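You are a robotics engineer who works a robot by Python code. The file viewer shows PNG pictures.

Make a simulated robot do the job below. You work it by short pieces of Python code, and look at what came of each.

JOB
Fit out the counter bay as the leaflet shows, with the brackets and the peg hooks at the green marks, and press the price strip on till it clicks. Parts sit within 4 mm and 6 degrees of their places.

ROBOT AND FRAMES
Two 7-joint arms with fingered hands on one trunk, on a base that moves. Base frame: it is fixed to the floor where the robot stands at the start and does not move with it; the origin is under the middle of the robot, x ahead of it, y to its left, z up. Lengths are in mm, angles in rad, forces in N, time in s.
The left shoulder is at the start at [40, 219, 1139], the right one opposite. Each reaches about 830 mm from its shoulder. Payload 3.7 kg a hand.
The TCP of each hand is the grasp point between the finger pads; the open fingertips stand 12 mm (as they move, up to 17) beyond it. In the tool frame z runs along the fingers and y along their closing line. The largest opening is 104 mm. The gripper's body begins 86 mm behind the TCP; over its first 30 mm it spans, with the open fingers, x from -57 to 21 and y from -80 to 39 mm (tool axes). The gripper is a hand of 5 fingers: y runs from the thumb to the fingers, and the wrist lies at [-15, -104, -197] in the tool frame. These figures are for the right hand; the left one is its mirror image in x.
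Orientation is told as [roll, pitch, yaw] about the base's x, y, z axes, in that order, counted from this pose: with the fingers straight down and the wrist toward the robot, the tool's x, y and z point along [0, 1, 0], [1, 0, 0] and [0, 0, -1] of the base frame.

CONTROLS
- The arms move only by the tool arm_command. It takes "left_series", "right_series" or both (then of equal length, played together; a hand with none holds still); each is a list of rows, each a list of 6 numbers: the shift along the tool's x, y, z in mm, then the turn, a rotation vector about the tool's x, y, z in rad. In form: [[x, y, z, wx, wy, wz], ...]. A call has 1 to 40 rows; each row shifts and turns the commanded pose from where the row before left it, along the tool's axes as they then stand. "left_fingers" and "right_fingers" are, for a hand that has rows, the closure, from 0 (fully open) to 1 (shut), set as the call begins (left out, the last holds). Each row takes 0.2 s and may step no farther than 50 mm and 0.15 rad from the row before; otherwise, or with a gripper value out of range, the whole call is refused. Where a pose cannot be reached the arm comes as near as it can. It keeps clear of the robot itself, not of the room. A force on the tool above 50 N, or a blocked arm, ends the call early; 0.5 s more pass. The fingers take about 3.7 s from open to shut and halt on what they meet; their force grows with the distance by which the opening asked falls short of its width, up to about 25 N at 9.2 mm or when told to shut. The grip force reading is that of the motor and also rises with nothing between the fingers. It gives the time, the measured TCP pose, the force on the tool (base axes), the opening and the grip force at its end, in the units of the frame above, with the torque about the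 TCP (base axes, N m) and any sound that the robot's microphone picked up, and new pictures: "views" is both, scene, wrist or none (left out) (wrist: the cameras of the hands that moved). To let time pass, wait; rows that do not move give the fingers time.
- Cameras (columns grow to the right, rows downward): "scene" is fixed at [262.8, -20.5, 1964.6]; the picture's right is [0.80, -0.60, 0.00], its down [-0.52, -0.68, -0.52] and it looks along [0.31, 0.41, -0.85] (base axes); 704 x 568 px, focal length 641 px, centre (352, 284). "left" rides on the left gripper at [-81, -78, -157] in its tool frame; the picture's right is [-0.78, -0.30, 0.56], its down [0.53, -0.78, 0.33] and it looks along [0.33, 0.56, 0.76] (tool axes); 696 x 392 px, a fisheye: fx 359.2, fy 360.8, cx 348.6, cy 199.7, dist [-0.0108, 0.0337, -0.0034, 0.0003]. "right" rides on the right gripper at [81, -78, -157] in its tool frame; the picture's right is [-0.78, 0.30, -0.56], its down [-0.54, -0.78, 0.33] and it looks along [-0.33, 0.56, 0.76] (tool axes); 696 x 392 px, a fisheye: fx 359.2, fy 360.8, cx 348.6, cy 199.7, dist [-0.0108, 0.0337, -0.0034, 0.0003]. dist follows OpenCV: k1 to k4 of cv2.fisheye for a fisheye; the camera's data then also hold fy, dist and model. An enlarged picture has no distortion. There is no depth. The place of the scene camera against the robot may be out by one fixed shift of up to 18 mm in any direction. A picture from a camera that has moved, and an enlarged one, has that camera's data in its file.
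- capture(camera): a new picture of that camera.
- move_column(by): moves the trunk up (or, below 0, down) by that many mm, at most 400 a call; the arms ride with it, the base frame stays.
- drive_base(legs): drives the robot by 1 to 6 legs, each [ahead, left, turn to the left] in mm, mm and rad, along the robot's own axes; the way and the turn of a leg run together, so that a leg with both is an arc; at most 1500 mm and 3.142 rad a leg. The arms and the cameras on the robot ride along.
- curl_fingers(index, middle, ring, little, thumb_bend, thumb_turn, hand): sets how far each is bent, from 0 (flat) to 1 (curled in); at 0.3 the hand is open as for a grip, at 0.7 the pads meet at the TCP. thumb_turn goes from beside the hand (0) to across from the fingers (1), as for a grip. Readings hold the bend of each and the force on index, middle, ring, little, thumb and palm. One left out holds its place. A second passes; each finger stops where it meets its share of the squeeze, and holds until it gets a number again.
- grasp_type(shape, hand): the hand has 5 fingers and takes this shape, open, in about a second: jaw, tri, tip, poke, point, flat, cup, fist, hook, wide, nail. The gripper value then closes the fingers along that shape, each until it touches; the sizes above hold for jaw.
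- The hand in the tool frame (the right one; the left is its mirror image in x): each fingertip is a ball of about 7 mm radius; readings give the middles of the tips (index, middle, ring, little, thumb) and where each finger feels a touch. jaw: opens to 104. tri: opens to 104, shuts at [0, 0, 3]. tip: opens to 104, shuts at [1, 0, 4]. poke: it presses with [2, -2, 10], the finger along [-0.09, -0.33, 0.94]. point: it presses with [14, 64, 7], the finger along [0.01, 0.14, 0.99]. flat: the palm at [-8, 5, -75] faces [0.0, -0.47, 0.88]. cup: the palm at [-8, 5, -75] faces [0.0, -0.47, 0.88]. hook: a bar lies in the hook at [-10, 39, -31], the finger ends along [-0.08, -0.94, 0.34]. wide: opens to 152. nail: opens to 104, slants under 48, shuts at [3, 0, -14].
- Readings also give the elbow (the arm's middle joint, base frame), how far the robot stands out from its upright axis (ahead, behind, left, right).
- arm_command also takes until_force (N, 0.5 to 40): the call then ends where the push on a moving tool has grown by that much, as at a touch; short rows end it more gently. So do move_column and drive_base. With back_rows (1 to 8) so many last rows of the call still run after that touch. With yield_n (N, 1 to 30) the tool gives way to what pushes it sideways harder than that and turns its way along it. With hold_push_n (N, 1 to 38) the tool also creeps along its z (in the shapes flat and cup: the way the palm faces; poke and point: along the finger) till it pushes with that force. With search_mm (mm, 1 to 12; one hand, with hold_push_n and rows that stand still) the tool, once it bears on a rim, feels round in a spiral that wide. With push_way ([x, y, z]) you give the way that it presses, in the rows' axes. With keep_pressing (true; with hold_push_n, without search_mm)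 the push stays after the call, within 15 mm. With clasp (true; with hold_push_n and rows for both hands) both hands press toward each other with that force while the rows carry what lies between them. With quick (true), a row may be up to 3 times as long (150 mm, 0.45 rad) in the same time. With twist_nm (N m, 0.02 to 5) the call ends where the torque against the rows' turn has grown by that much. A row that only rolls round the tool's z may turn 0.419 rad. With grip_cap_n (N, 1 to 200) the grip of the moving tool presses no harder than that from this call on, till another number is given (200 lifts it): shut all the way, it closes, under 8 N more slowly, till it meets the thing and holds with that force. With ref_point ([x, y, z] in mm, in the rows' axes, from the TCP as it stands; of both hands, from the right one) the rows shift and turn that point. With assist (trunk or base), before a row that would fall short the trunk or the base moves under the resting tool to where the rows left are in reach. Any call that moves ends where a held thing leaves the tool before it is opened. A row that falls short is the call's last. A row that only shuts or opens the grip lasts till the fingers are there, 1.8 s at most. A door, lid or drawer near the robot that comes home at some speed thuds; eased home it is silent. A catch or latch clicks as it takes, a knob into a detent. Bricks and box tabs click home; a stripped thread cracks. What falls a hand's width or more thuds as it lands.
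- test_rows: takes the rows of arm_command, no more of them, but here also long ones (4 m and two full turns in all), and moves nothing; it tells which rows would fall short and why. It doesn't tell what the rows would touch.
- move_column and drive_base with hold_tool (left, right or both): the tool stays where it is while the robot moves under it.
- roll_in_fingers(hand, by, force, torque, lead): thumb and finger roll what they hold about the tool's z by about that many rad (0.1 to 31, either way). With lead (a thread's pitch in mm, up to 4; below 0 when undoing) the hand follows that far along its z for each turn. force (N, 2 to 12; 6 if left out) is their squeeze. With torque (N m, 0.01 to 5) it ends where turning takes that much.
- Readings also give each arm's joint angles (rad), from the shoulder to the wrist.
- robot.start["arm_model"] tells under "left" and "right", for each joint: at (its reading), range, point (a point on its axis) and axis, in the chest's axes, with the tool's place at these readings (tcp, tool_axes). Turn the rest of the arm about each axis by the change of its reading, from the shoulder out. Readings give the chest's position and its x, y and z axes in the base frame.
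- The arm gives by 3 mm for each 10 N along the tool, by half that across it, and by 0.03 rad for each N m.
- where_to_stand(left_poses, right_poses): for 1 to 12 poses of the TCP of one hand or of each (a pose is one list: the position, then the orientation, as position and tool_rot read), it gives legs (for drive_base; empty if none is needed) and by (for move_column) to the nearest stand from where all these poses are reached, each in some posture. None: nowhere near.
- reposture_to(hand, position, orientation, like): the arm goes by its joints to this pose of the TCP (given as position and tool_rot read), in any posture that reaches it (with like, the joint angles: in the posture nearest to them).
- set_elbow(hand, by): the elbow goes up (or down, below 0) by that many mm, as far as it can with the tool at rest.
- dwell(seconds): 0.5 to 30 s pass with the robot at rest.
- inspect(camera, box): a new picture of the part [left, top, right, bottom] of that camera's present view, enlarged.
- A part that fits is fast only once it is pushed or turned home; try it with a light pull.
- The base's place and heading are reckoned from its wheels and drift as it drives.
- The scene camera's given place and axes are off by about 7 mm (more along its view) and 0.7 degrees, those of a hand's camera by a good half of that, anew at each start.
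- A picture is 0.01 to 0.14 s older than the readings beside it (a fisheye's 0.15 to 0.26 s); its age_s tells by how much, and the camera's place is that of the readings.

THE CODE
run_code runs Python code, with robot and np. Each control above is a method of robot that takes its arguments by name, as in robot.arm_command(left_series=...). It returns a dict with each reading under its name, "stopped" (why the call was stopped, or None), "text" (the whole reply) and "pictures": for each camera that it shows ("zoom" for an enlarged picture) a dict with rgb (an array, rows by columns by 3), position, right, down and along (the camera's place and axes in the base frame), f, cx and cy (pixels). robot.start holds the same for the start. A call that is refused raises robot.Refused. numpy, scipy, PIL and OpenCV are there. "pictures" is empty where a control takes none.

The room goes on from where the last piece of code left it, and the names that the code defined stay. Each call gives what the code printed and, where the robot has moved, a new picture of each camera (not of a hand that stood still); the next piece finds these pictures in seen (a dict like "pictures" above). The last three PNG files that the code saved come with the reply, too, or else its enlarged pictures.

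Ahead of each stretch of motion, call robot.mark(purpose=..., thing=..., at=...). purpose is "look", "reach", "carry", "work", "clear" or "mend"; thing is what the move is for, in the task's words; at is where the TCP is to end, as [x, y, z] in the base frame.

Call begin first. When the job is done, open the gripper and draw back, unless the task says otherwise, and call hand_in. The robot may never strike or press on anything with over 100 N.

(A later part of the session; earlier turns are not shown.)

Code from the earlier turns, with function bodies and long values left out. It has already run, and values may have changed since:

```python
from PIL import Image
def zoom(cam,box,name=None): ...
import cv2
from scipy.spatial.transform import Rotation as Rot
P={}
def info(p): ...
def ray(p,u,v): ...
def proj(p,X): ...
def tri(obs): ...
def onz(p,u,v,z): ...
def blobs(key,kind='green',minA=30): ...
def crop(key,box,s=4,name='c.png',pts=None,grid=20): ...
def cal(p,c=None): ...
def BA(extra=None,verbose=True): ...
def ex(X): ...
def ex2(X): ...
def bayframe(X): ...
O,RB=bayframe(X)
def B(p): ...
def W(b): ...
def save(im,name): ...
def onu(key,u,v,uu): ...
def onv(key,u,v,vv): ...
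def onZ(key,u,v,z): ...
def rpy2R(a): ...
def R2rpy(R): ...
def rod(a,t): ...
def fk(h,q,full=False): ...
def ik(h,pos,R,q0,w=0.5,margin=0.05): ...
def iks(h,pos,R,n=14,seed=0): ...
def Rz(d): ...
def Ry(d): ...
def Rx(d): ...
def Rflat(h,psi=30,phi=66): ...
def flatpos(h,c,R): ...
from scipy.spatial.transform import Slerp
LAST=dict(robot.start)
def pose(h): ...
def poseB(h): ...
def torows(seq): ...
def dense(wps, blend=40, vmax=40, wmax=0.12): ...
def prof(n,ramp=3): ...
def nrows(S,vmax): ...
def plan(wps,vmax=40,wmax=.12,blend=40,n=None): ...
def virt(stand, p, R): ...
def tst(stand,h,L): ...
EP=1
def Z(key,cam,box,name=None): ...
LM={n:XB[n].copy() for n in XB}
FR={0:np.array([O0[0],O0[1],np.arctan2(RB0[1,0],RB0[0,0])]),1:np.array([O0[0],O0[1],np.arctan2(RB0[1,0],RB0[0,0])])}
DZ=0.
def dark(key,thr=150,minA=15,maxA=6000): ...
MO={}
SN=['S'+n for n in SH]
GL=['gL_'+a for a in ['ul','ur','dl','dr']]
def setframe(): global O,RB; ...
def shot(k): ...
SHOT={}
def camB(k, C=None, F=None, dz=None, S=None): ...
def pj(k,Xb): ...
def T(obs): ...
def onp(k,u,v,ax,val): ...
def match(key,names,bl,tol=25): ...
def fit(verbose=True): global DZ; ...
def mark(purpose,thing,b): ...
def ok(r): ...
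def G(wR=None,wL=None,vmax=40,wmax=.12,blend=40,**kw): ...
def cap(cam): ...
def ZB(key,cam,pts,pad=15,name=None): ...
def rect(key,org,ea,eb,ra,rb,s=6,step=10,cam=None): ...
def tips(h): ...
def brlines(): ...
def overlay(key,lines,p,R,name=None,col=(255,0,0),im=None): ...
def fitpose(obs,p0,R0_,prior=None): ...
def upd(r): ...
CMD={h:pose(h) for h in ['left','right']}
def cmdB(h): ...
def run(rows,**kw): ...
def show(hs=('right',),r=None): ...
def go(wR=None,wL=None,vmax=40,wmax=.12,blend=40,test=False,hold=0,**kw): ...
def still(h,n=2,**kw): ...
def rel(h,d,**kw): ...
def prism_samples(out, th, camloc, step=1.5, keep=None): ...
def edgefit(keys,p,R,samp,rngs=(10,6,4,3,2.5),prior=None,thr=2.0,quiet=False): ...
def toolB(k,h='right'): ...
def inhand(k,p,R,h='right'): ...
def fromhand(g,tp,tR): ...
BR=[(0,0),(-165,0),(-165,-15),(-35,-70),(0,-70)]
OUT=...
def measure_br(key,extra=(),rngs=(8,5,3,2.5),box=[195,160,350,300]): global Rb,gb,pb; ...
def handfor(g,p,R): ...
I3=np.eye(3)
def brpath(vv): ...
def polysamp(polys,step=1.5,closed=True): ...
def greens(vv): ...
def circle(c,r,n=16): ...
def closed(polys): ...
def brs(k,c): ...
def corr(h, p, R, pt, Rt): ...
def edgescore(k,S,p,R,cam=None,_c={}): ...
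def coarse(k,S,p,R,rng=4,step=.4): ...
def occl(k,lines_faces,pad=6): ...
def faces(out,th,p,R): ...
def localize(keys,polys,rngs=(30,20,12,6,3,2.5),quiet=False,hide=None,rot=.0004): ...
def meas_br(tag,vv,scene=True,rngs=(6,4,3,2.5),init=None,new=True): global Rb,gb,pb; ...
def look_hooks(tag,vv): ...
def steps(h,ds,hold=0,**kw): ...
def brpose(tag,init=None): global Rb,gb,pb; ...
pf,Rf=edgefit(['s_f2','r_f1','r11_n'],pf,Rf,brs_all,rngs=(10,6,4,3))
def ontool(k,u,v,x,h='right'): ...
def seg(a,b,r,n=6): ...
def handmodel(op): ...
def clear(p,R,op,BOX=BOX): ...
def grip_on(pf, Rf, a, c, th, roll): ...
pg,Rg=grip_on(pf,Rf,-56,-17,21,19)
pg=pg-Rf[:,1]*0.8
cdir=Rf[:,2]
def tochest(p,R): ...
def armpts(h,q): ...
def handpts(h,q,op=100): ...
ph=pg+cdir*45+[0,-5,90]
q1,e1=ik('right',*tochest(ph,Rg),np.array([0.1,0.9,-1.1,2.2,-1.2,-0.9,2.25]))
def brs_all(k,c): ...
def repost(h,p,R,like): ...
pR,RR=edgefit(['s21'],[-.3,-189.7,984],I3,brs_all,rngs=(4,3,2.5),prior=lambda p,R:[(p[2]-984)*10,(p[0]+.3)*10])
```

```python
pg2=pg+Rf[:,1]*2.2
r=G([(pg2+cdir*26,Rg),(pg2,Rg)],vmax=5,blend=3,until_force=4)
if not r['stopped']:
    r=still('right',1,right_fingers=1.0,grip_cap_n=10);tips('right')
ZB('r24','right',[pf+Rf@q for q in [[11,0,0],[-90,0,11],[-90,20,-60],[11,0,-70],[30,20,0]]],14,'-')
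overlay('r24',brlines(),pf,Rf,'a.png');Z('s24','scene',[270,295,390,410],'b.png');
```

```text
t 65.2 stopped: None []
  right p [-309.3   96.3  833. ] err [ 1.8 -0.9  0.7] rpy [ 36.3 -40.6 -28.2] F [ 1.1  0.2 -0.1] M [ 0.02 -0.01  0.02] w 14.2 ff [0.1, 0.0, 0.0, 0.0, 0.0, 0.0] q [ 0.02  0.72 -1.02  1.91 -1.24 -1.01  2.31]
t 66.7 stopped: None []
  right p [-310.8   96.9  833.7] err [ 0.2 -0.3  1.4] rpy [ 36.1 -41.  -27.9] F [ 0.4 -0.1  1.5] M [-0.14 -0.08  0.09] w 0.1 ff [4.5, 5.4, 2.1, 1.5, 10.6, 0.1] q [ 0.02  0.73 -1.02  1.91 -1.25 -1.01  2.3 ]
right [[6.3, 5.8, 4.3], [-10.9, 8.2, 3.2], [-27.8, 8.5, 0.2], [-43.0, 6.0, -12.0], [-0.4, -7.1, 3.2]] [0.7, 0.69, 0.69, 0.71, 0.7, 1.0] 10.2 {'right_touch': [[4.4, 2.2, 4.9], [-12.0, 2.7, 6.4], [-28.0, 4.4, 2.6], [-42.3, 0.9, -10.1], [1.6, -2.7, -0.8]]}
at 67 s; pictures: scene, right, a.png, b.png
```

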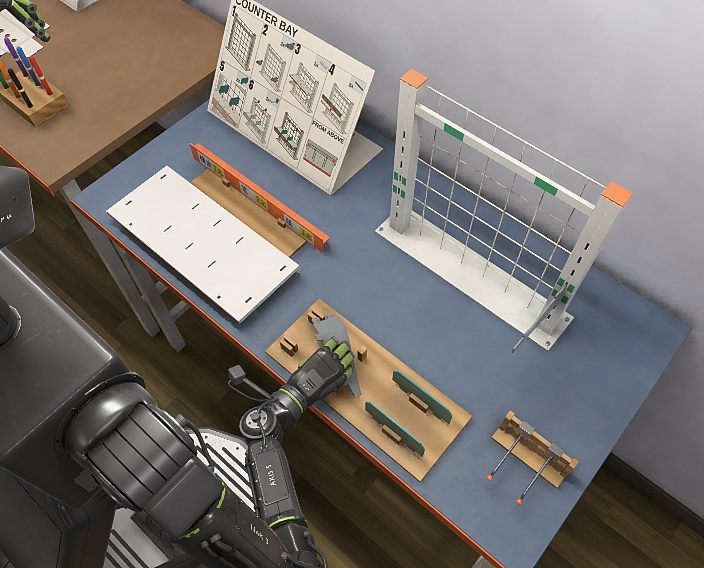

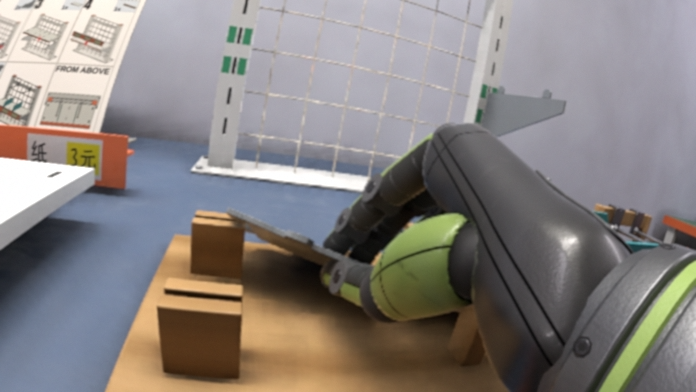

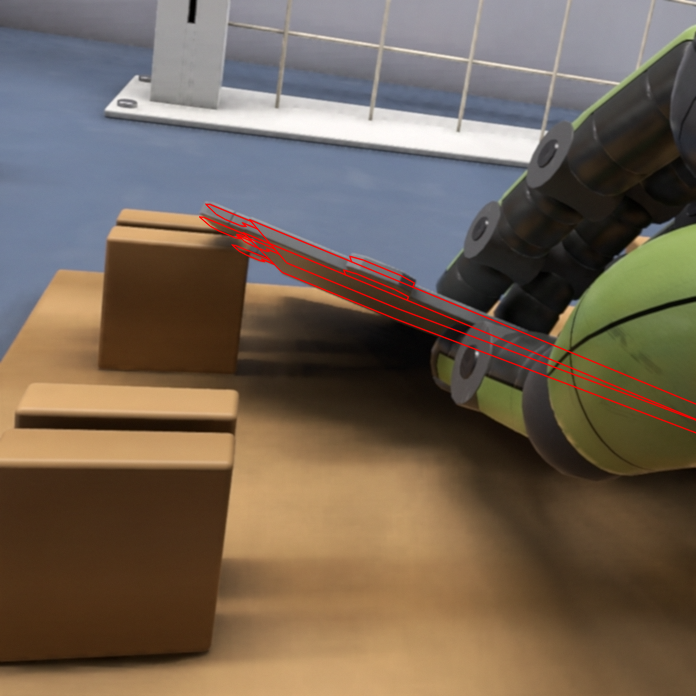

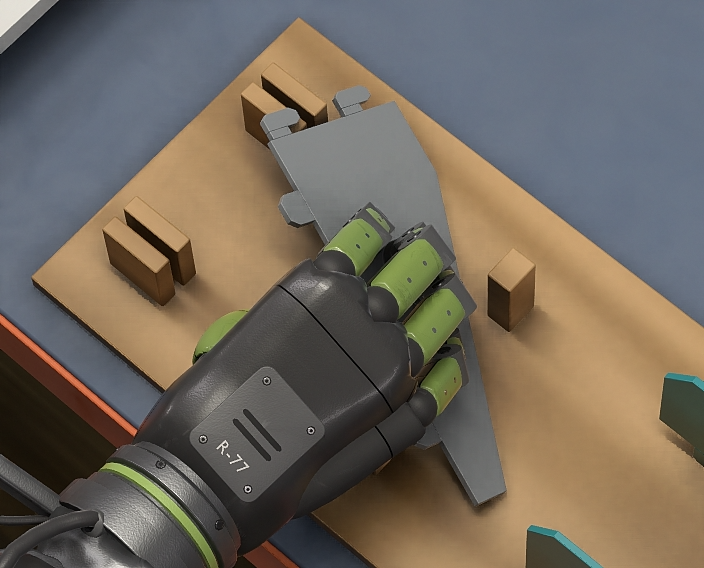

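```python
r=upd(robot.curl_fingers(hand='right',ring=0.57,little=0.57));show(['right'],r);tips('right')
p,R=cmdB('right')
r=G([(p+[1,-4,7],R),(p+[5,-14,22],R)],vmax=4,blend=3,hold=2);tips('right')
Z('r25','right',[185,150,420,330],'a.png');Z('s25','scene',[270,295,390,410],'b.png');
```

```text
t 67.6 stopped: None []
  right p [-310.3   97.   833.2] err [ 0.8 -0.2  0.9] rpy [ 36.2 -40.9 -28.2] F [ 0.  -0.3  2. ] M [-0.05 -0.07 -0.04] w 0.1 ff [5.3, 5.8, 0.0, 0.0, 10.1, 0.0] q [ 0.02  0.72 -1.02  1.91 -1.25 -1.02  2.31]
right [[7.3, 6.9, 3.9], [-10.6, 9.2, 5.6], [-28.6, 15.6, -0.7], [-44.3, 17.4, -10.9], [-0.4, -7.1, 3.2]] [0.7, 0.68, 0.63, 0.62, 0.7, 1.0] 10.1 {'right_touch': [[5.6, 2.0, 5.4], [-11.2, 3.6, 5.8], None, None, [1.0, -3.0, -1.7]]}
t 70.1 stopped: None []
  right p [-305.7   82.3  854.4] err [ 0.3 -1.   0.1] rpy [ 36.3 -40.7 -28.1] F [-0.2  0.1 -1.9] M [-0.01  0.02  0.  ] w 0.1 ff [5.2, 2.9, 0.1, 0.0, 8.9, 0.0] q [ 0.03  0.79 -1.    1.99 -1.18 -1.02  2.28]
right [[5.4, 9.1, 4.4], [-11.2, 8.2, 4.0], [-29.1, 24.5, 0.9], [-44.8, 23.8, -11.5], [0.9, -5.4, 3.1]] [0.67, 0.69, 0.57, 0.58, 0.7, 1.0] 8.5 {'right_touch': [[7.4, 4.3, 3.2], [-9.7, 3.3, 3.7], None, None, [-0.9, 1.6, 2.6]]}
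at 70 s; pictures: scene, right, a.png, b.png
```

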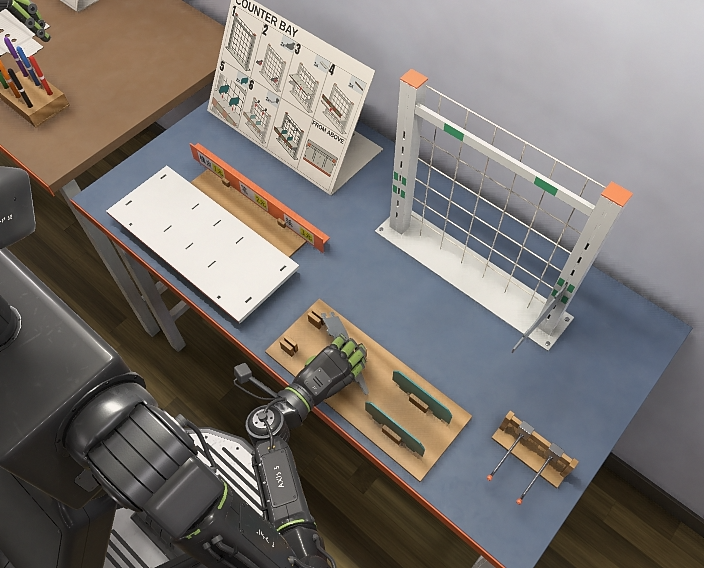

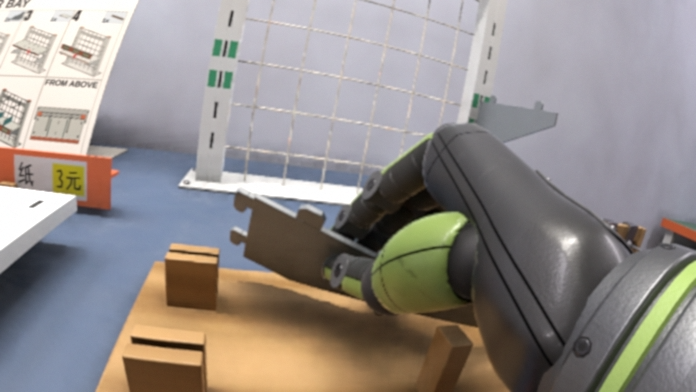

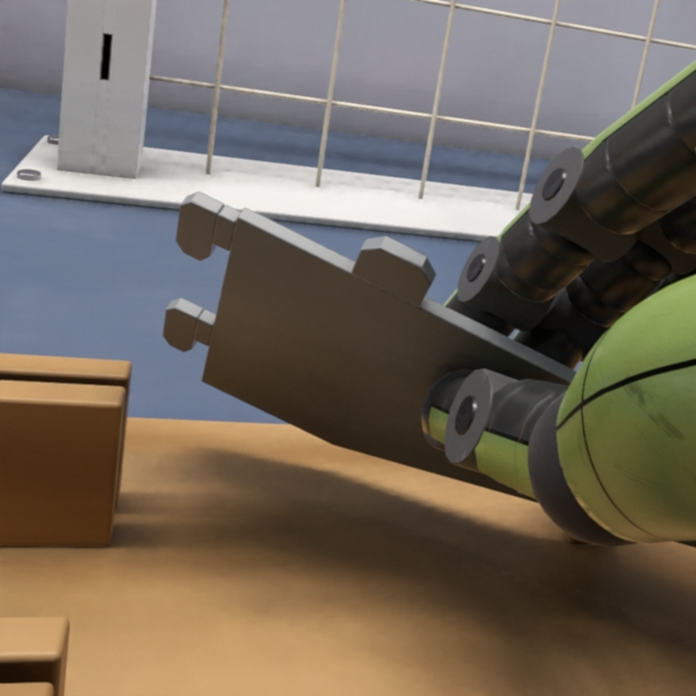

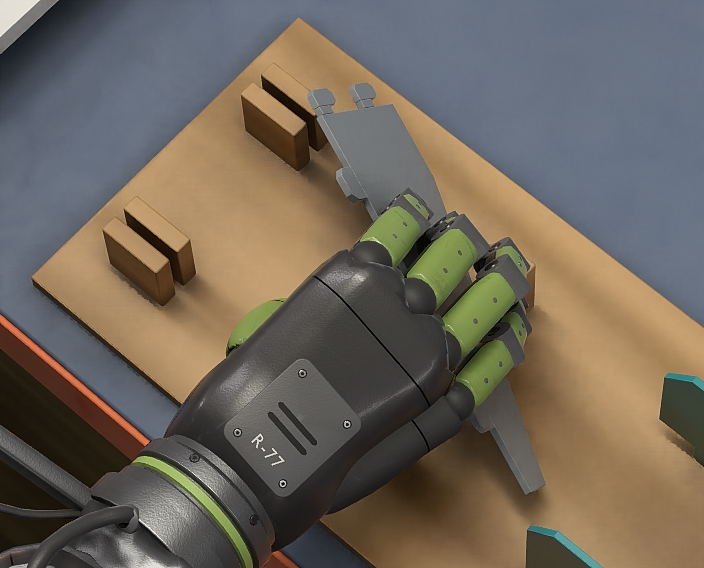

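```python
k='r25'
obs=[(k,(0,1.5,0),238,218),(k,(-23,1.5,0),352,273),(k,(-37,1.5,0),419,306),(k,(-26,1.5,11.1),379,248),(k,(5.4,1.5,-19.6),200,260),(k,(3.6,1.5,-42),196,319),(k,(5.4,1.5,-59.6),184,351),(k,(0,1.5,-70),202,381),(k,(-35,1.5,-70),331,444)]
pb,Rb=fitpose(obs,pf+[0,0,20],Rf@Rx(25));pb,Rb=edgefit([k],pb,Rb,brs,rngs=(5,3,2.5));gb=inhand(k,pb,Rb)
overlay('s25',brlines(),pb,Rb,'b.png')
e=handfor(gb,[0,190,984],I3);print(e[0],np.degrees(R2rpy(e[1])))
print([(pb+Rb@[a,0,c]).round(0) for a,c in BR])
for sh in [[0,0,0],[50,20,0],[65,30,0],[65,30,-60]]:
    q,er=ik('right',*tochest(e[0]-sh,e[1]),np.array([1.4,-.1,-1.6,.8,.8,-1.7,2.5]));print(sh,q.round(2),round(er,1))
```

```text
res [-0.2 -0.4 -1.2 -0.1 -0.4  0.2  0.8  0.1  0.5  0.5  1.8 -0.6 -0.7  0.4 -1.8 -0.1  1.3 -0.1] sd [0.83 0.14 0.3 ] [0.2  0.19 0.26]
 n [209] med 0.29 p [-300.51  133.73  883.23] rpy [-35.8  -15.88  72.04] sd [0.43 0.06 0.15] [0.07 0.08 0.11]
[-56.501 189.281 966.395] [ 17.415  -5.82  -87.117]
[array([-301.,  134.,  883.]), array([-349.,  -17.,  838.]), array([-340.,  -17.,  826.]), array([-267.,  104.,  819.]), array([-257.,  136.,  829.])]
[0, 0, 0] [ 1.42 -0.35 -1.57  0.22  0.7  -1.59  2.22] 13.4
[50, 20, 0] [ 1.43 -0.07 -1.64  0.83  0.8  -1.83  2.47] 0.0
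[65, 30, 0] [ 1.43  0.01 -1.63  0.99  0.81 -1.88  2.53] 0.0
[65, 30, -60] [ 1.54  0.03 -1.61  1.03  0.88 -1.96  2.49] 0.0
at 70 s; pictures: b.png
```

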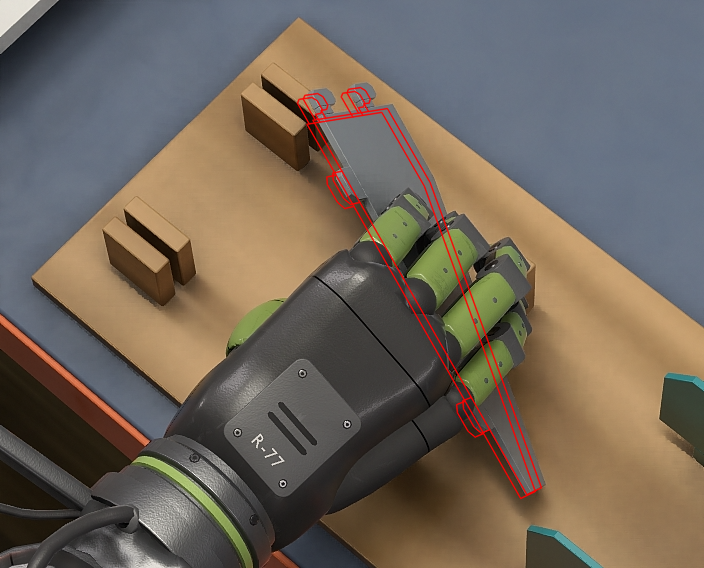

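```python
p,R=cmdB('right')
e=handfor(gb,[-100,175,994.3],I3)
Rm=Slerp([0,1],Rot.from_matrix([R,e[1]]))
mark('carry','bracket to the left upright',handfor(gb,[0,190,984],I3)[0])
r=G([(p+[-5,0,50],R),(p+[15,12,100],Rm(.2).as_matrix()),e],vmax=26,wmax=.075,blend=25,hold=1);tips('right')
```

```text
23 rows: ["right hand would fall short: row 21, 22 (row 21: the arm would meet the robot's body; short by 6.0 mm and 0.035 rad; another posture of the arm reaches the last pose; with assist the robot looks for a place from which the rows are in reach)"]
Traceback (most recent call last):
  File "code72", line 6, in <module>
    r=G([(p+[-5,0,50],R),(p+[15,12,100],Rm(.2).as_matrix()),e],vmax=26,wmax=.075,blend=25,hold=1);tips('right')
  File "code29", line 7, in G
    raise RuntimeError('not in reach')
RuntimeError: not in reach
at 70 s; pictures: scene
```

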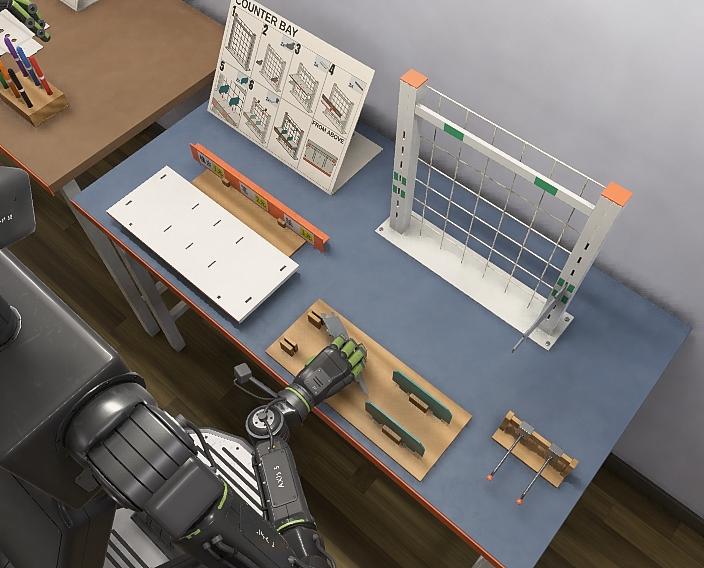

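```python
for sh in [[15,0,0],[25,0,0],[25,30,0],[35,0,0],[20,60,0],[0,100,0],[45,15,0],[0,0,-60],[20,150,0]]:
    sh=np.array(sh,float)
    es=[handfor(gb,np.array(x)-sh,I3) for x in [[-35,190,994.3],[2,190,994.3],[2,190,982]]]
    es.append((es[-1][0]+[-5,0,50],es[-1][1]))
    print(sh,end=' ');go([(p+[-5,0,50],R),(p+[25,12,100],Rm(.2).as_matrix())]+es,vmax=26,wmax=.075,blend=25,test=2)
```

```text
[15.  0.  0.] 27 rows: ['every row is in reach']
[25.  0.  0.] 27 rows: ['every row is in reach']
[25. 30.  0.] 27 rows: ['every row is in reach']
[35.  0.  0.] 27 rows: ['every row is in reach']
[20. 60.  0.] 27 rows: ['every row is in reach']
[  0. 100.   0.] 27 rows: ['every row is in reach']
[45. 15.  0.] 27 rows: ['every row is in reach']
[  0.   0. -60.] 27 rows: ['right hand would fall short: row 23 (row 23: joint 2 at its end (1 is at the shoulder); short by 10.0 mm and 0.0 rad; no clear posture reaches the last pose from here; it does with the base 100.0 mm ahead and 0.0 to the left; it does with the tool turned by [0.209, -0.122, 0.07] rad about the base axes; with assist the robot looks for a place from which the rows are in reach)']
[ 20. 150.   0.] 27 rows: ['every row is in reach']
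at 70 s; pictures: scene
```

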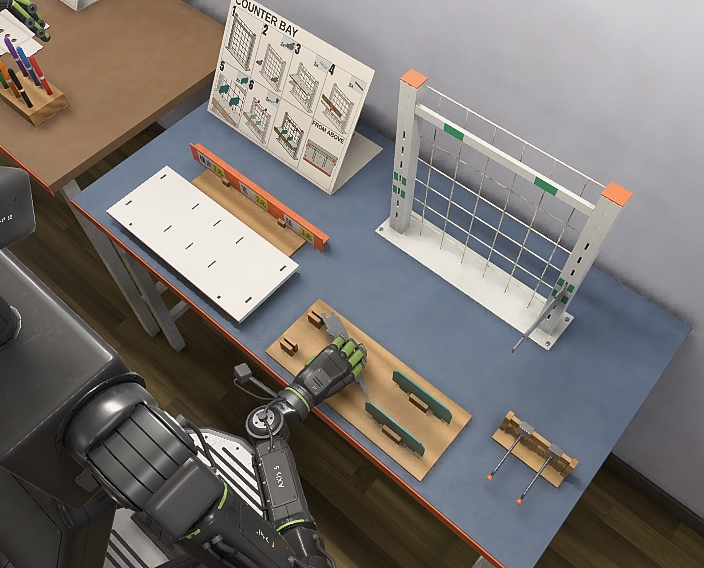

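```python
e=handfor(gb,[-70,182,994.3],I3)
r=G([(p+[-5,0,50],R),(p+[25,12,100],Rm(.2).as_matrix()),e],vmax=26,wmax=.075,blend=25,hold=1);tips('right')
measure_br('r26',rngs=(15,10,6,4,3,2.5))
```

```text
t 75.7 stopped: None []
  right p [-126.1  182.1  976.8] err [0.4 0.8 0.1] rpy [ 17.4  -6.  -87. ] F [ 0.1 -0.1 -1.7] M [-0.   -0.01  0.01] w 0.1 ff [5.3, 3.3, 0.1, 0.0, 8.6, 0.0] q [ 0.98 -0.26 -0.61  0.97 -0.47 -2.01  1.96]
right [[5.4, 9.1, 4.4], [-11.2, 8.2, 4.0], [-29.1, 24.5, 0.9], [-44.8, 23.8, -11.5], [1.5, -3.6, 3.1]] [0.67, 0.68, 0.57, 0.58, 0.7, 1.0] 8.8 {'right_touch': [[6.6, 4.7, 4.0], [-10.2, 2.4, 3.4], None, None, [-0.6, 1.2, 3.2]]}
 n [108] med 0.36 p [-71.45 182.81 994.48] rpy [-1.95 -1.25 -0.63] sd [0.07 0.43 0.64] [0.13 0.1  0.1 ]
at 76 s; pictures: scene, right, a.png
```

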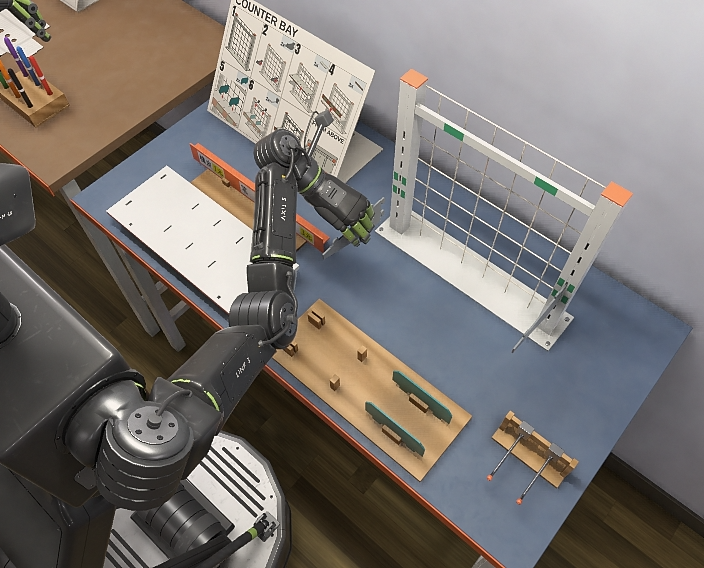

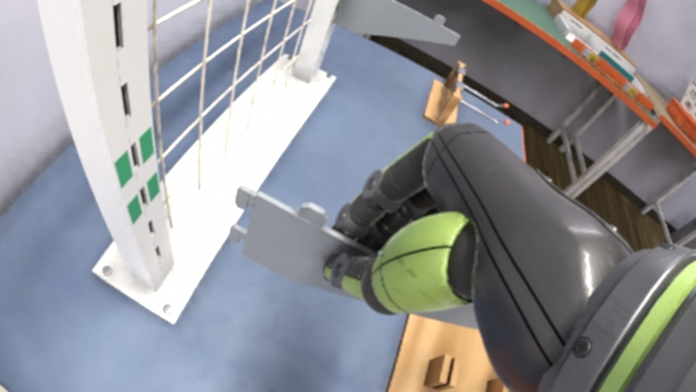

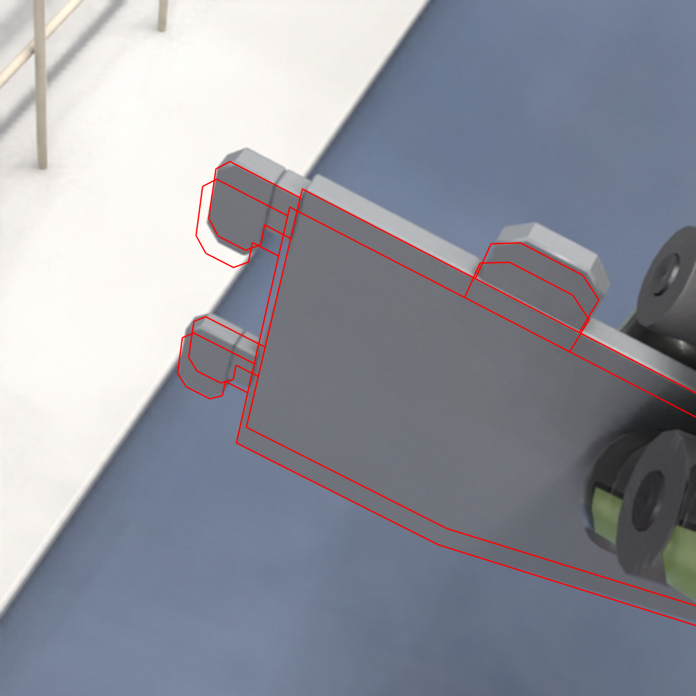

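```python
def robustfit(keys,p,R,samp,n=10,sp=1.5,sr=1.5,prior=None,center=(-25,0,-25)):
    rs=np.random.RandomState(1);best=None;c=np.array(center,float)
    for i in range(n):
        dR=Rot.from_rotvec(np.radians(sr)*rs.randn(3)*(i>0)).as_matrix();R1=dR@R;p1=p+R@c-R1@c+sp*rs.randn(3)*(i>0)
        k=keys[0];p1=coarse(k,samp(k,(camB(k)['position']-p1)@R1),p1,R1,rng=4,step=.8) if i%2==0 else p1
        p1,R1=edgefit(keys,p1,R1,samp,rngs=(12,7,4,2.5),prior=prior,quiet=True)
        sc=sum(edgescore(k,samp(k,(camB(k)['position']-p1)@R1),p1,R1) for k in keys)
        if best is None or sc>best[0]: best=(sc,p1,R1)
    return edgefit(keys,best[1],best[2],samp,rngs=(3,2.5),prior=prior)
pb,Rb=robustfit(['r26'],pb,Rb,brs);gb=inhand('r26',pb,Rb)
def drive(legs,**kw):
    global EP
    x0,y0,t0=LAST['robot x, y, heading'];r=upd(robot.drive_base(legs=legs,**kw));x1,y1,t1=LAST['robot x, y, heading'];D=rod([0,0,1],t1-t0)
    for h in CMD: CMD[h]=(D@(CMD[h][0]-[x0,y0,0])+[x1,y1,0],D@CMD[h][1])
    FR[EP+1]=FR[EP].copy();EP+=1;show(['right','left'],r);print(B([x1,y1,0]),t1);return r
r=drive([[22.,0.,0.]])
Z('r27','right',[195,160,350,300],'-');pb,Rb=robustfit(['r27'],*fromhand(gb,*poseB('right')),brs,n=4);gb=inhand('r27',pb,Rb)
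ZB('r27g','right',[LM[n] for n in GL]+[LM['scrL'],LM['scrLb']],25,'-');match('r27g',GL,blobs('r27g'),40);print(pj('r27g',[LM['scrL'],LM['scrLb']]))
ZB('s27','scene',list(np.concatenate(greens(190)))+[[-200,190,1000]],12,'-')
overlay('r27',brlines(),pb,Rb,'a.png');overlay('s27',brlines(),pb,Rb,'b.png');save(P['r27g']['rgb'],'c.png')
```

```text
n [204] med 0.29 p [-71.84 179.89 994.63] rpy [ 0.6  -1.61 -0.39] sd [0.05 0.17 0.25] [0.06 0.06 0.06]
t 77.1 stopped: None []
  right p [-103.4  182.1  975.1] err [ 1.9  1.2 -1.6] rpy [ 17.4  -5.9 -87.1] F [ 0.4 -0.1 -1.4] M [ 0.03 -0.03  0.02] w 0.1 ff [5.4, 3.3, 0.0, 0.0, 8.7, 0.0] q [ 0.98 -0.26 -0.61  0.98 -0.47 -2.01  1.96]
  left p [-399.2  632.8 1312.8] err [3.9 1.1 0.9] rpy [-0.2  0.2 -0. ] F [-0.1 -0.4  0.2] M [-0.03 -0.03  0.  ] w 103.9 ff [0.0, 0.1, 0.0, 0.0, 0.1, 0.0] q [ 0.53  1.94  0.31  1.96  1.98 -1.6   0.48]
[-711.072  251.026   -0.063] 0.191
 n [205] med 0.27 p [-48.56 179.   992.85] rpy [ 0.52 -1.6  -0.21] sd [0.04 0.18 0.26] [0.06 0.06 0.06]
r27g gL_ul [-22.6 -10.3] 3874; r27g gL_ur [-21.   -9.2] 3066; r27g gL_dl [-18.5  -8.6] 2316; r27g gL_dr [-17.4  -7.8] 1896; 
[[483.269 560.534]
 [258.701 456.924]]
at 77 s; pictures: scene, right, left, a.png, b.png, c.png
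```

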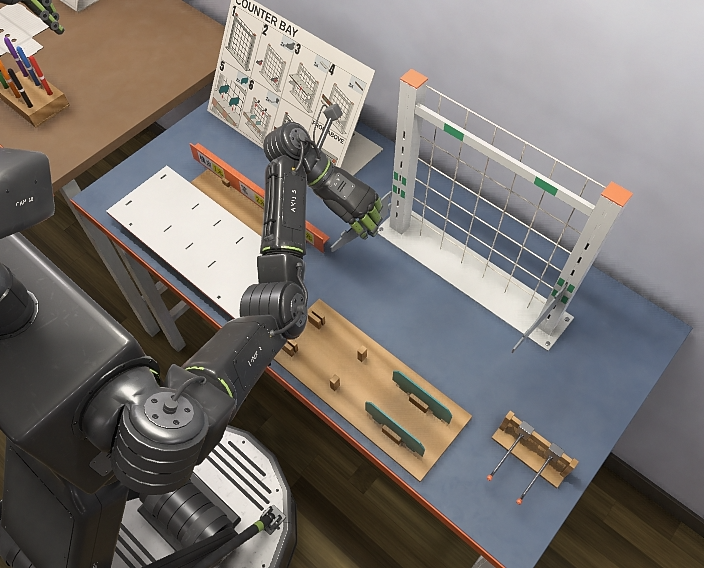

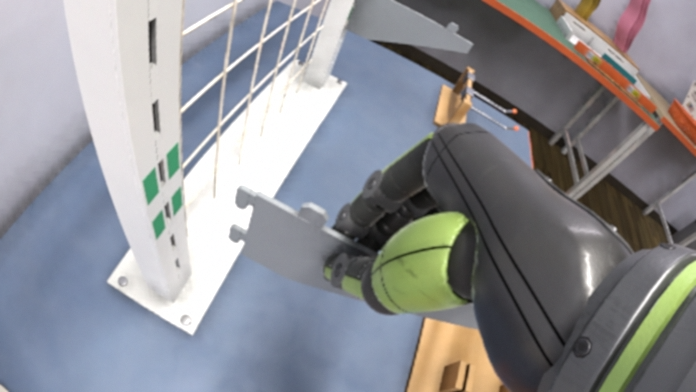

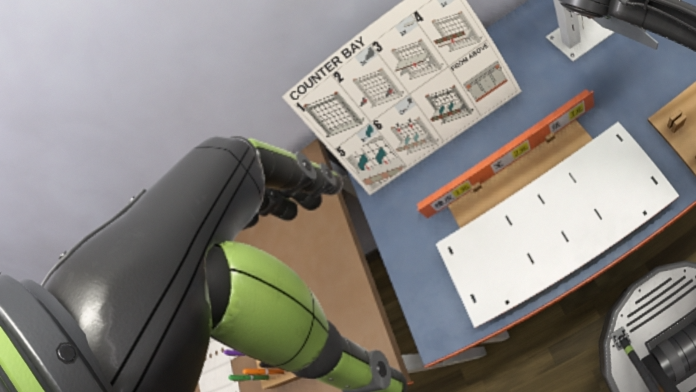

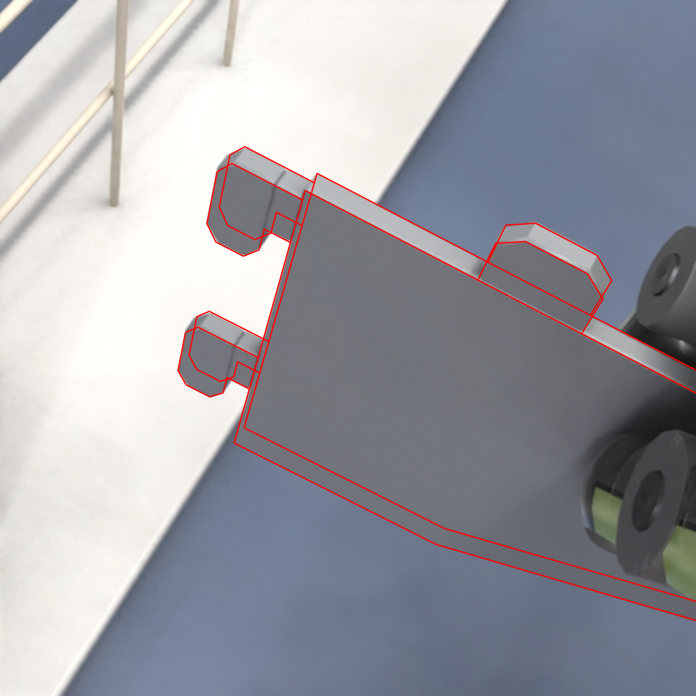

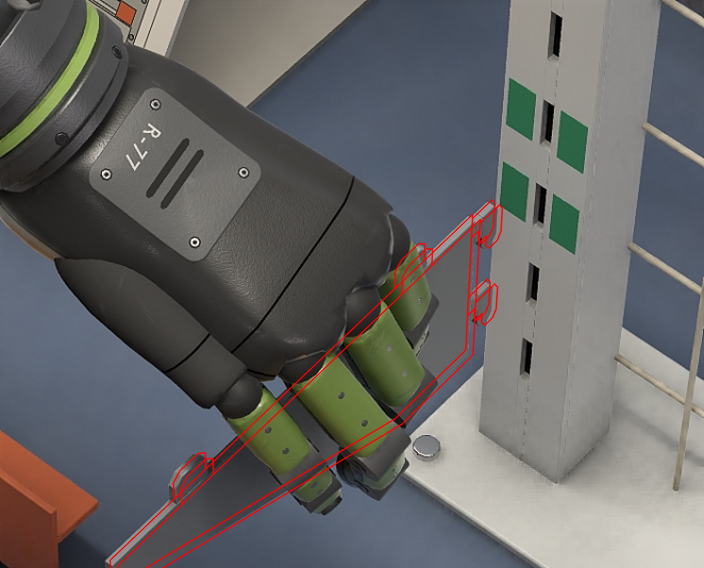

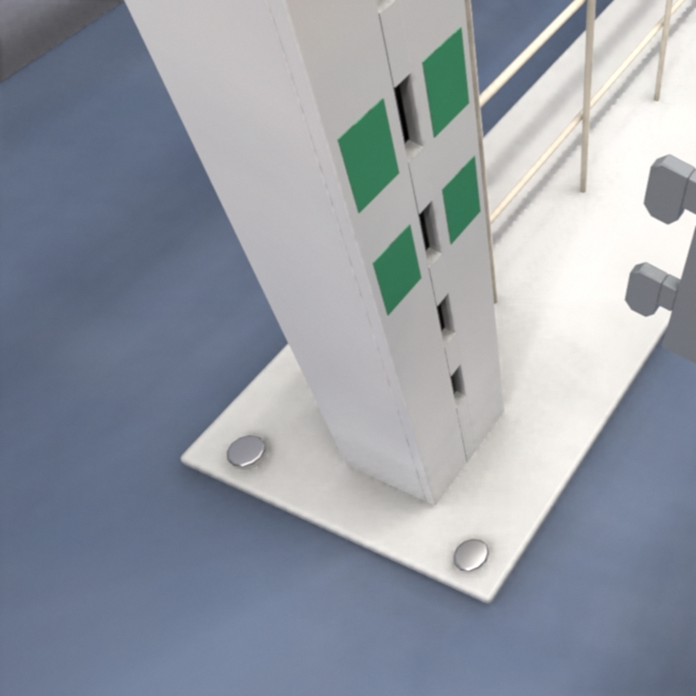

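```python
MO['r27g'].update({'scrL':(471,554.5),'scrLb':(245.5,450.5),'wire1':(495,302)})
Z('l27','left',[430,110,690,335],'-');match('l27',SN,dark('l27',150))
fit(False);print(FR,DZ)
def localize2(keys,polys,target,rngs=(30,20,12,6,3,2.5),hide=None):
    # shift this shot's camera across its line of sight only
    s=shot(keys[0]);SHOT.pop(s,None);S=polysamp(polys) if not isinstance(polys,np.ndarray) else polys;c0=camB(keys[0]);c=c0['position'].copy();Sk={}
    d=np.array(target,float)-c;d/=np.linalg.norm(d)
    for k in keys:
        q=S.copy()
        if hide is not None:
            m=occl(k,hide,10);uv=pj(k,q[:,:3]).astype(int);q=q[m[np.clip(uv[:,1],0,m.shape[0]-1),np.clip(uv[:,0],0,m.shape[1]-1)]==0]
        q[:,:3]-=c;Sk[k]=q
    p=coarse(keys[0],Sk[keys[0]],c,I3,rng=6,step=.5)
    p=transfit(keys,p,I3,lambda k,_:Sk[k],np.linalg.svd(d[None])[2][1:],rngs=(8,4,2.5),thr=4)
    Rc=np.stack([c0['right'],c0['down'],c0['along']],1);SHOT[s]=np.r_[Rc.T@(c-p),0,0,0];return c-p,d
def transfit(keys,p,R,samp,basis,rngs=(6,4,2.5),thr=2.,sig=None):
    basis=np.array(basis,float);p0=np.array(p,float);x=np.zeros(len(basis))
    cs={k:camB(k) for k in keys};ims={k:cv2.GaussianBlur(P[k]['rgb'].astype('f4'),(0,0),1.0) for k in keys}
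    for rg in rngs:
        p=p0+x@basis;D=[]
        for k in keys:
            S=samp(k,(cs[k]['position']-p)@R);X3=S[:,:3]@R.T+p
            uv=proj(cs[k],X3);tg=proj(cs[k],X3+.2*S[:,3:]@R.T)-uv;tg/=np.linalg.norm(tg,axis=1)[:,None];nn=np.c_[-tg[:,1],tg[:,0]]
            ts=np.arange(-rg-1,rg+1.01,.25);Q=uv[:,None]+ts[None,:,None]*nn[:,None]-.5
            V=cv2.remap(ims[k],Q[...,0].astype('f4'),Q[...,1].astype('f4'),cv2.INTER_CUBIC,borderMode=cv2.BORDER_REPLICATE)
            g=np.linalg.norm(V[:,8:]-V[:,:-8],axis=2)/2/1.73;t2=ts[4:-4]
            pk=np.zeros_like(g,bool);pk[:,1:-1]=(g[:,1:-1]>=g[:,:-2])&(g[:,1:-1]>g[:,2:])&(g[:,1:-1]>thr)
            sc=np.where(pk,np.sqrt(g)*np.exp(-.5*(t2/(rg*.7))**2),0);j=sc.argmax(1);H,Wd=ims[k].shape[:2]
            good=(sc.max(1)>0)&(uv[:,0]>4)&(uv[:,1]>4)&(uv[:,0]<Wd-4)&(uv[:,1]<H-4)
            D.append((k,S[good,:3]@R.T,uv[good]+t2[j[good],None]*nn[good],nn[good]))
        for it in range(3):
            f=lambda x:np.concatenate([((proj(cs[k],M+p0+x@basis)-q)*nn).sum(1) for k,M,q,nn in D])
            r0=f(x);J=np.stack([(f(x+.1*e)-r0)/.1 for e in np.eye(len(x))],1);w=1/(1+(r0/max(.8,rg/4))**2)
            Pm=np.diag(1/np.array(sig if sig is not None else [100.]*len(x))**2)
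            x=x-np.linalg.solve(J.T@(w[:,None]*J)+Pm,J.T@(w*r0)+Pm@x)
    return p0+x@basis
def meas2(tag,vv,n=4):
    global pb,Rb,gb
    p,R=fromhand(gb,*poseB('right'));g=np.concatenate(greens(vv))
    ZB(tag+'g','right',list(g)+[p+R@[-20,0,0],p+R@[-20,0,-70]],14,'-');ZB(tag+'n','right',[p+R@q for q in [[11,0,0],[-50,0,11],[-50,0,-65],[11,0,-70]]],10,'-')
    ZB(tag+'s','scene',list(g)+[[-190,vv,980]],12,'-')
    SHOT.pop(shot(tag+'g'),None)
    def sm(k,c):
        S=prism_samples(OUT,3,c,step=1.,keep=(lambda q:q[0]>-42) if P[k]['cam']=='right' else (lambda q:q[0]>-18));return S[(S[:,:3]@R.T+p)[:,0]<1.5]
    p,R=robustfit([tag+'n'],p,R,sm,n=n,sp=.8,sr=.8);gb=inhand(tag+'n',p,R)
    sh,d=localize2([tag+'g'],greens(vv),[0,vv,965],hide=faces(OUT,3,p,R));p=p+sh
    k=tag+'s';S=sm(k,(camB(k)['position']-p)@R);ts=np.arange(-7,7,.25);t=ts[np.argmax([edgescore(k,S,p+t*d,R) for t in ts])]
    p2=transfit([k],p+t*d,R,sm,[d],rngs=(3,2.5));p3=transfit([k],p2,R,sm,np.linalg.svd(d[None])[2],rngs=(3,2.5),sig=[10,.05,.05])
    print(' shot shift',sh.round(2),'along',round((p2-p)@d,2),'-> p',p2.round(2),p3.round(2),'hooks v',(p3+R@[10,0,-11])[1].round(2),(p3+R@[10,0,-51])[1].round(2))
    pb,Rb=p3,R
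    uv=pj(k,[[0,vv,965]])[0].astype(int);box=[uv[0]-85,uv[1]-80,uv[0]+45,uv[1]+94]
    crop(k,box,4,'a.png',pts=pj(k,[pb+Rb@q for q in [[0,-1.5,0],[0,1.5,0],[3.6,-1.5,-2],[3.6,1.5,-2],[5.4,-1.5,-19.6],[3.6,-1.5,-42],[5.4,-1.5,-59.6],[0,-1.5,-70]]]))
    save(np.hstack([np.array(Image.open('a.png')),overlay(tag+'g',closed(greens(vv)),np.zeros(3),I3)]),'a.png')
meas2('m28',190)
```

```text
l27 Sbl [-1.7 -0.5] 65; l27 Sfl [-1.9 -0.8] 89; l27 Sbr [-3.2 -0.1] 138; l27 Sfr [-3.9 -0.8] 198; l27 Spl [-2.2 -0.9] 56; l27 Spr [-3.6 -1. ] 95; l27 Sd1b [-2.  -0.4] 76; l27 Sd2b [-2.4 -0.5] 86; l27 Sd3b [-2.6 -0.2] 95; l27 Sd1f [-2.3 -0.6] 97; l27 Sd2f [-2.7 -0.7] 107; l27 Sd3f [-3.2 -1. ] 125; 
{0: array([886.399, 392.289,   0.205]), 1: array([891.219, 392.3  ,   0.193]), 2: array([893.342, 393.153,   0.192])} -0.10817900777675263
 n [288] med 0.29 p [-51.13 178.61 992.91] rpy [ 0.52 -1.59 -0.1 ] sd [0.03 0.13 0.2 ] [0.05 0.05 0.06]
 shot shift [-0.94 -0.17 -0.35] along -0.45 -> p [-52.24 178.62 992.92] [-52.02 178.4  992.49] hooks v 178.48 178.84
at 77 s; pictures: a.png
```

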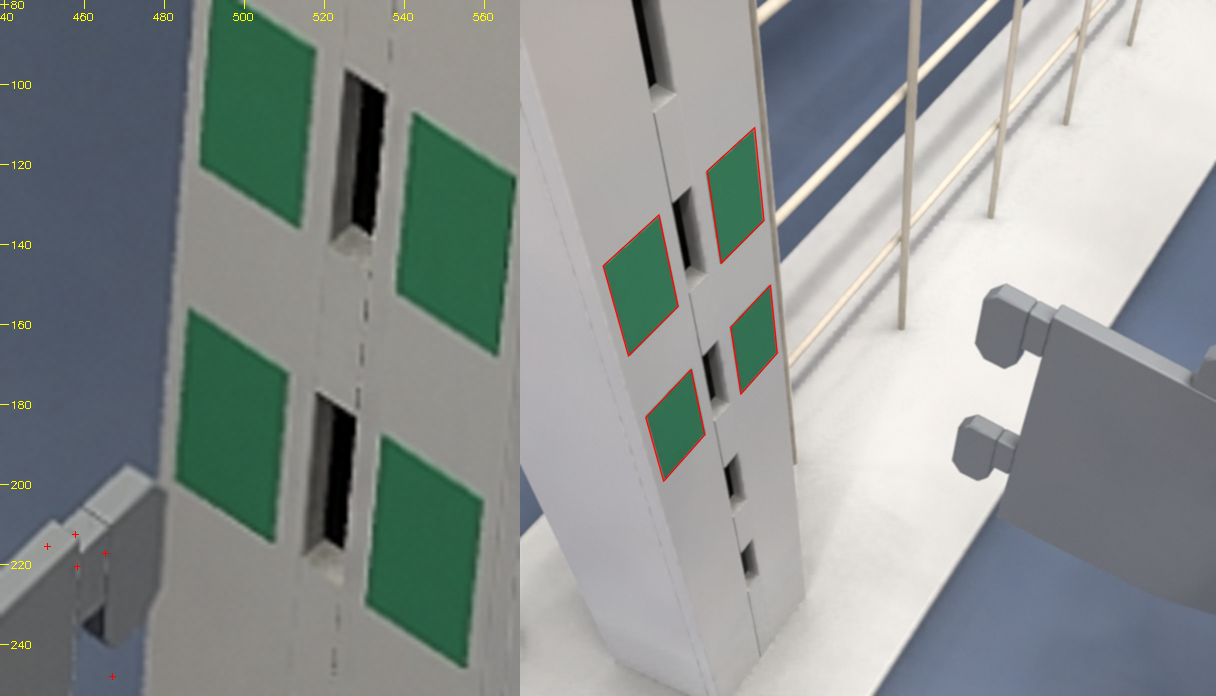

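```python
MO.pop('r27g');MO.pop('l27')
r=G([corr('right',np.array([-49.5,179,993.]),Rb,[-15.5,190,994.4],I3)],vmax=10,hold=5)
Z('l29','left',[430,110,690,335],'-');match('l29',SN,dark('l29',150))
meas2('m29',190)
```

```text
t 79.3 stopped: None []
  right p [-73.1 194.2 980.1] err [1.2 2.8 0.2] rpy [ 16.   -6.1 -86.8] F [ 0.   0.  -1.5] M [ 0.    0.01 -0.02] w 0.1 ff [5.3, 3.4, 0.0, 0.0, 8.6, 0.0] q [ 1.2  -0.31 -0.73  0.59 -0.22 -1.87  2.07]
l29 Sbl [1.9 3.7] 66; l29 Sfl [2.3 4.3] 87; l29 Sbr [3.4 3.6] 139; l29 Sfr [4.4 4. ] 200; l29 Spl [2.7 4.6] 54; l29 Spr [4.6 4.4] 96; l29 Sd1b [2.1 3.6] 73; l29 Sd2b [2.3 3.5] 83; l29 Sd3b [2.8 3.6] 93; l29 Sd1f [2.6 4.1] 93; l29 Sd2f [3.  4.2] 108; l29 Sd3f [3.3 4. ] 123; 
 n [286] med 0.38 p [-18.66 191.5  995.37] rpy [ 0.52 -0.34 -0.14] sd [0.03 0.12 0.18] [0.05 0.04 0.06]
 shot shift [ 0.8  -0.45  0.47] along -0.4 -> p [-17.95 191.24 996.18] [-17.98 191.24 996.14] hooks v 191.32 191.68
at 79 s; pictures: scene, right, a.png
```

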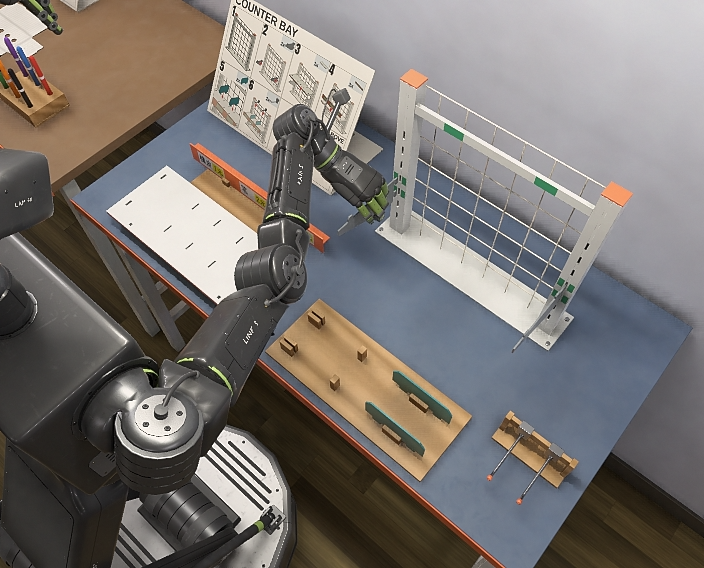

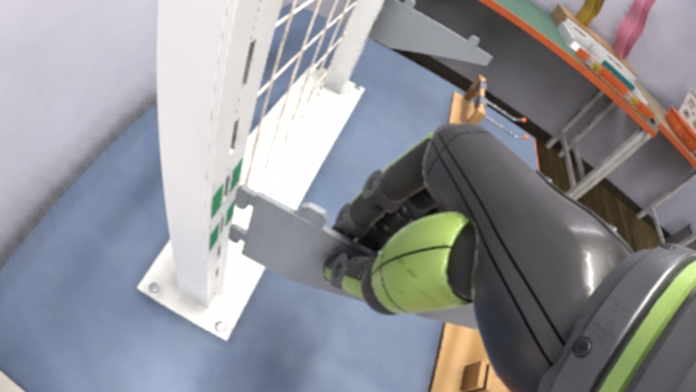

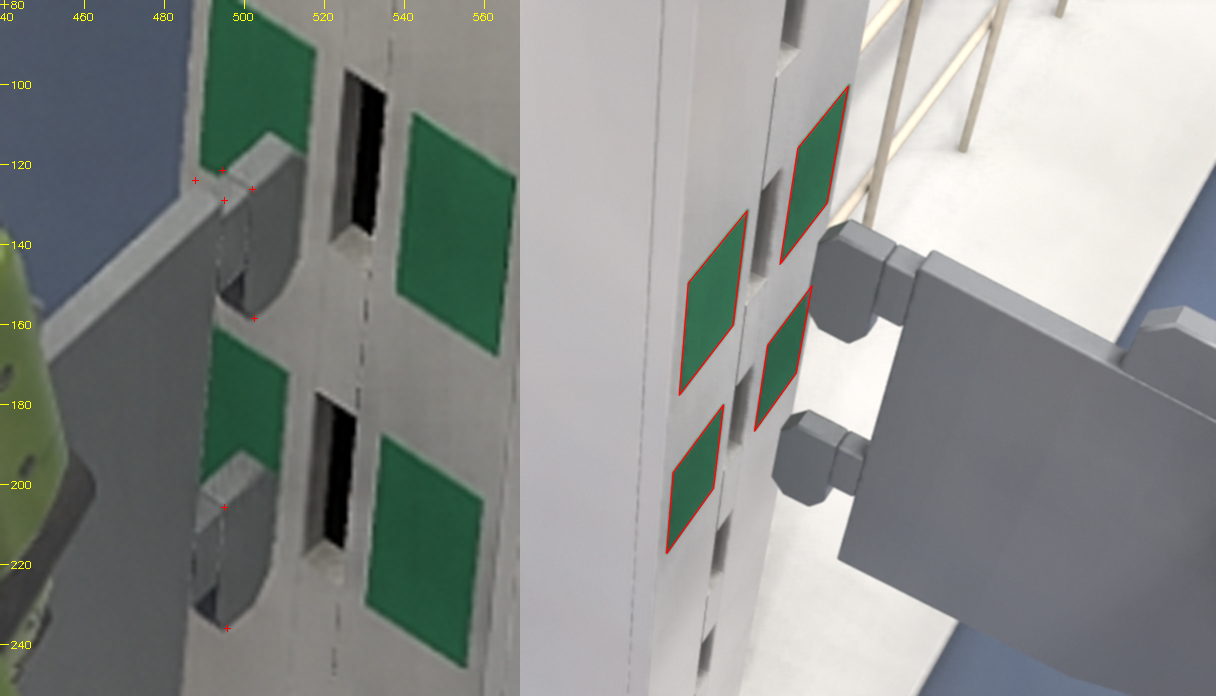

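```python
go([corr('right',pb,Rb,x,I3) for x in [[-12.2,190,994.4],[1,190,994.4],[1,190,982]]],vmax=3,blend=1,test=2)
r=G([corr('right',pb,Rb,[-12.3,190,994.4],I3)],vmax=3,hold=4)
meas2('m30',190)
```

```text
14 rows: ['right hand would fall short: row 8 (row 8: joint 2 at its end (1 is at the shoulder); short by 3.0 mm and 0.0 rad; the last pose is in reach with the trunk moved by -50.0 mm; with assist the robot looks for a place from which the rows are in reach)']
t 80.6 stopped: None []
  right p [-67.7 190.9 977.1] err [ 1.   1.1 -1.4] rpy [ 15.6  -6.8 -86.4] F [ 0.  -0.2 -1.5] M [ 0.    0.01 -0.01] w 0.1 ff [5.3, 3.3, 0.0, 0.0, 8.5, 0.0] q [ 1.23 -0.34 -0.72  0.49 -0.22 -1.82  2.07]
 n [285] med 0.27 p [-12.18 189.86 992.75] rpy [-0.12  0.02  0.25] sd [0.03 0.14 0.2 ] [0.05 0.04 0.06]
 shot shift [ 0.46 -0.14  0.19] along -1.16 -> p [-11.94 190.3  993.93] [-11.93 190.3  993.95] hooks v 190.32 190.24
at 81 s; pictures: scene, right, a.png
```

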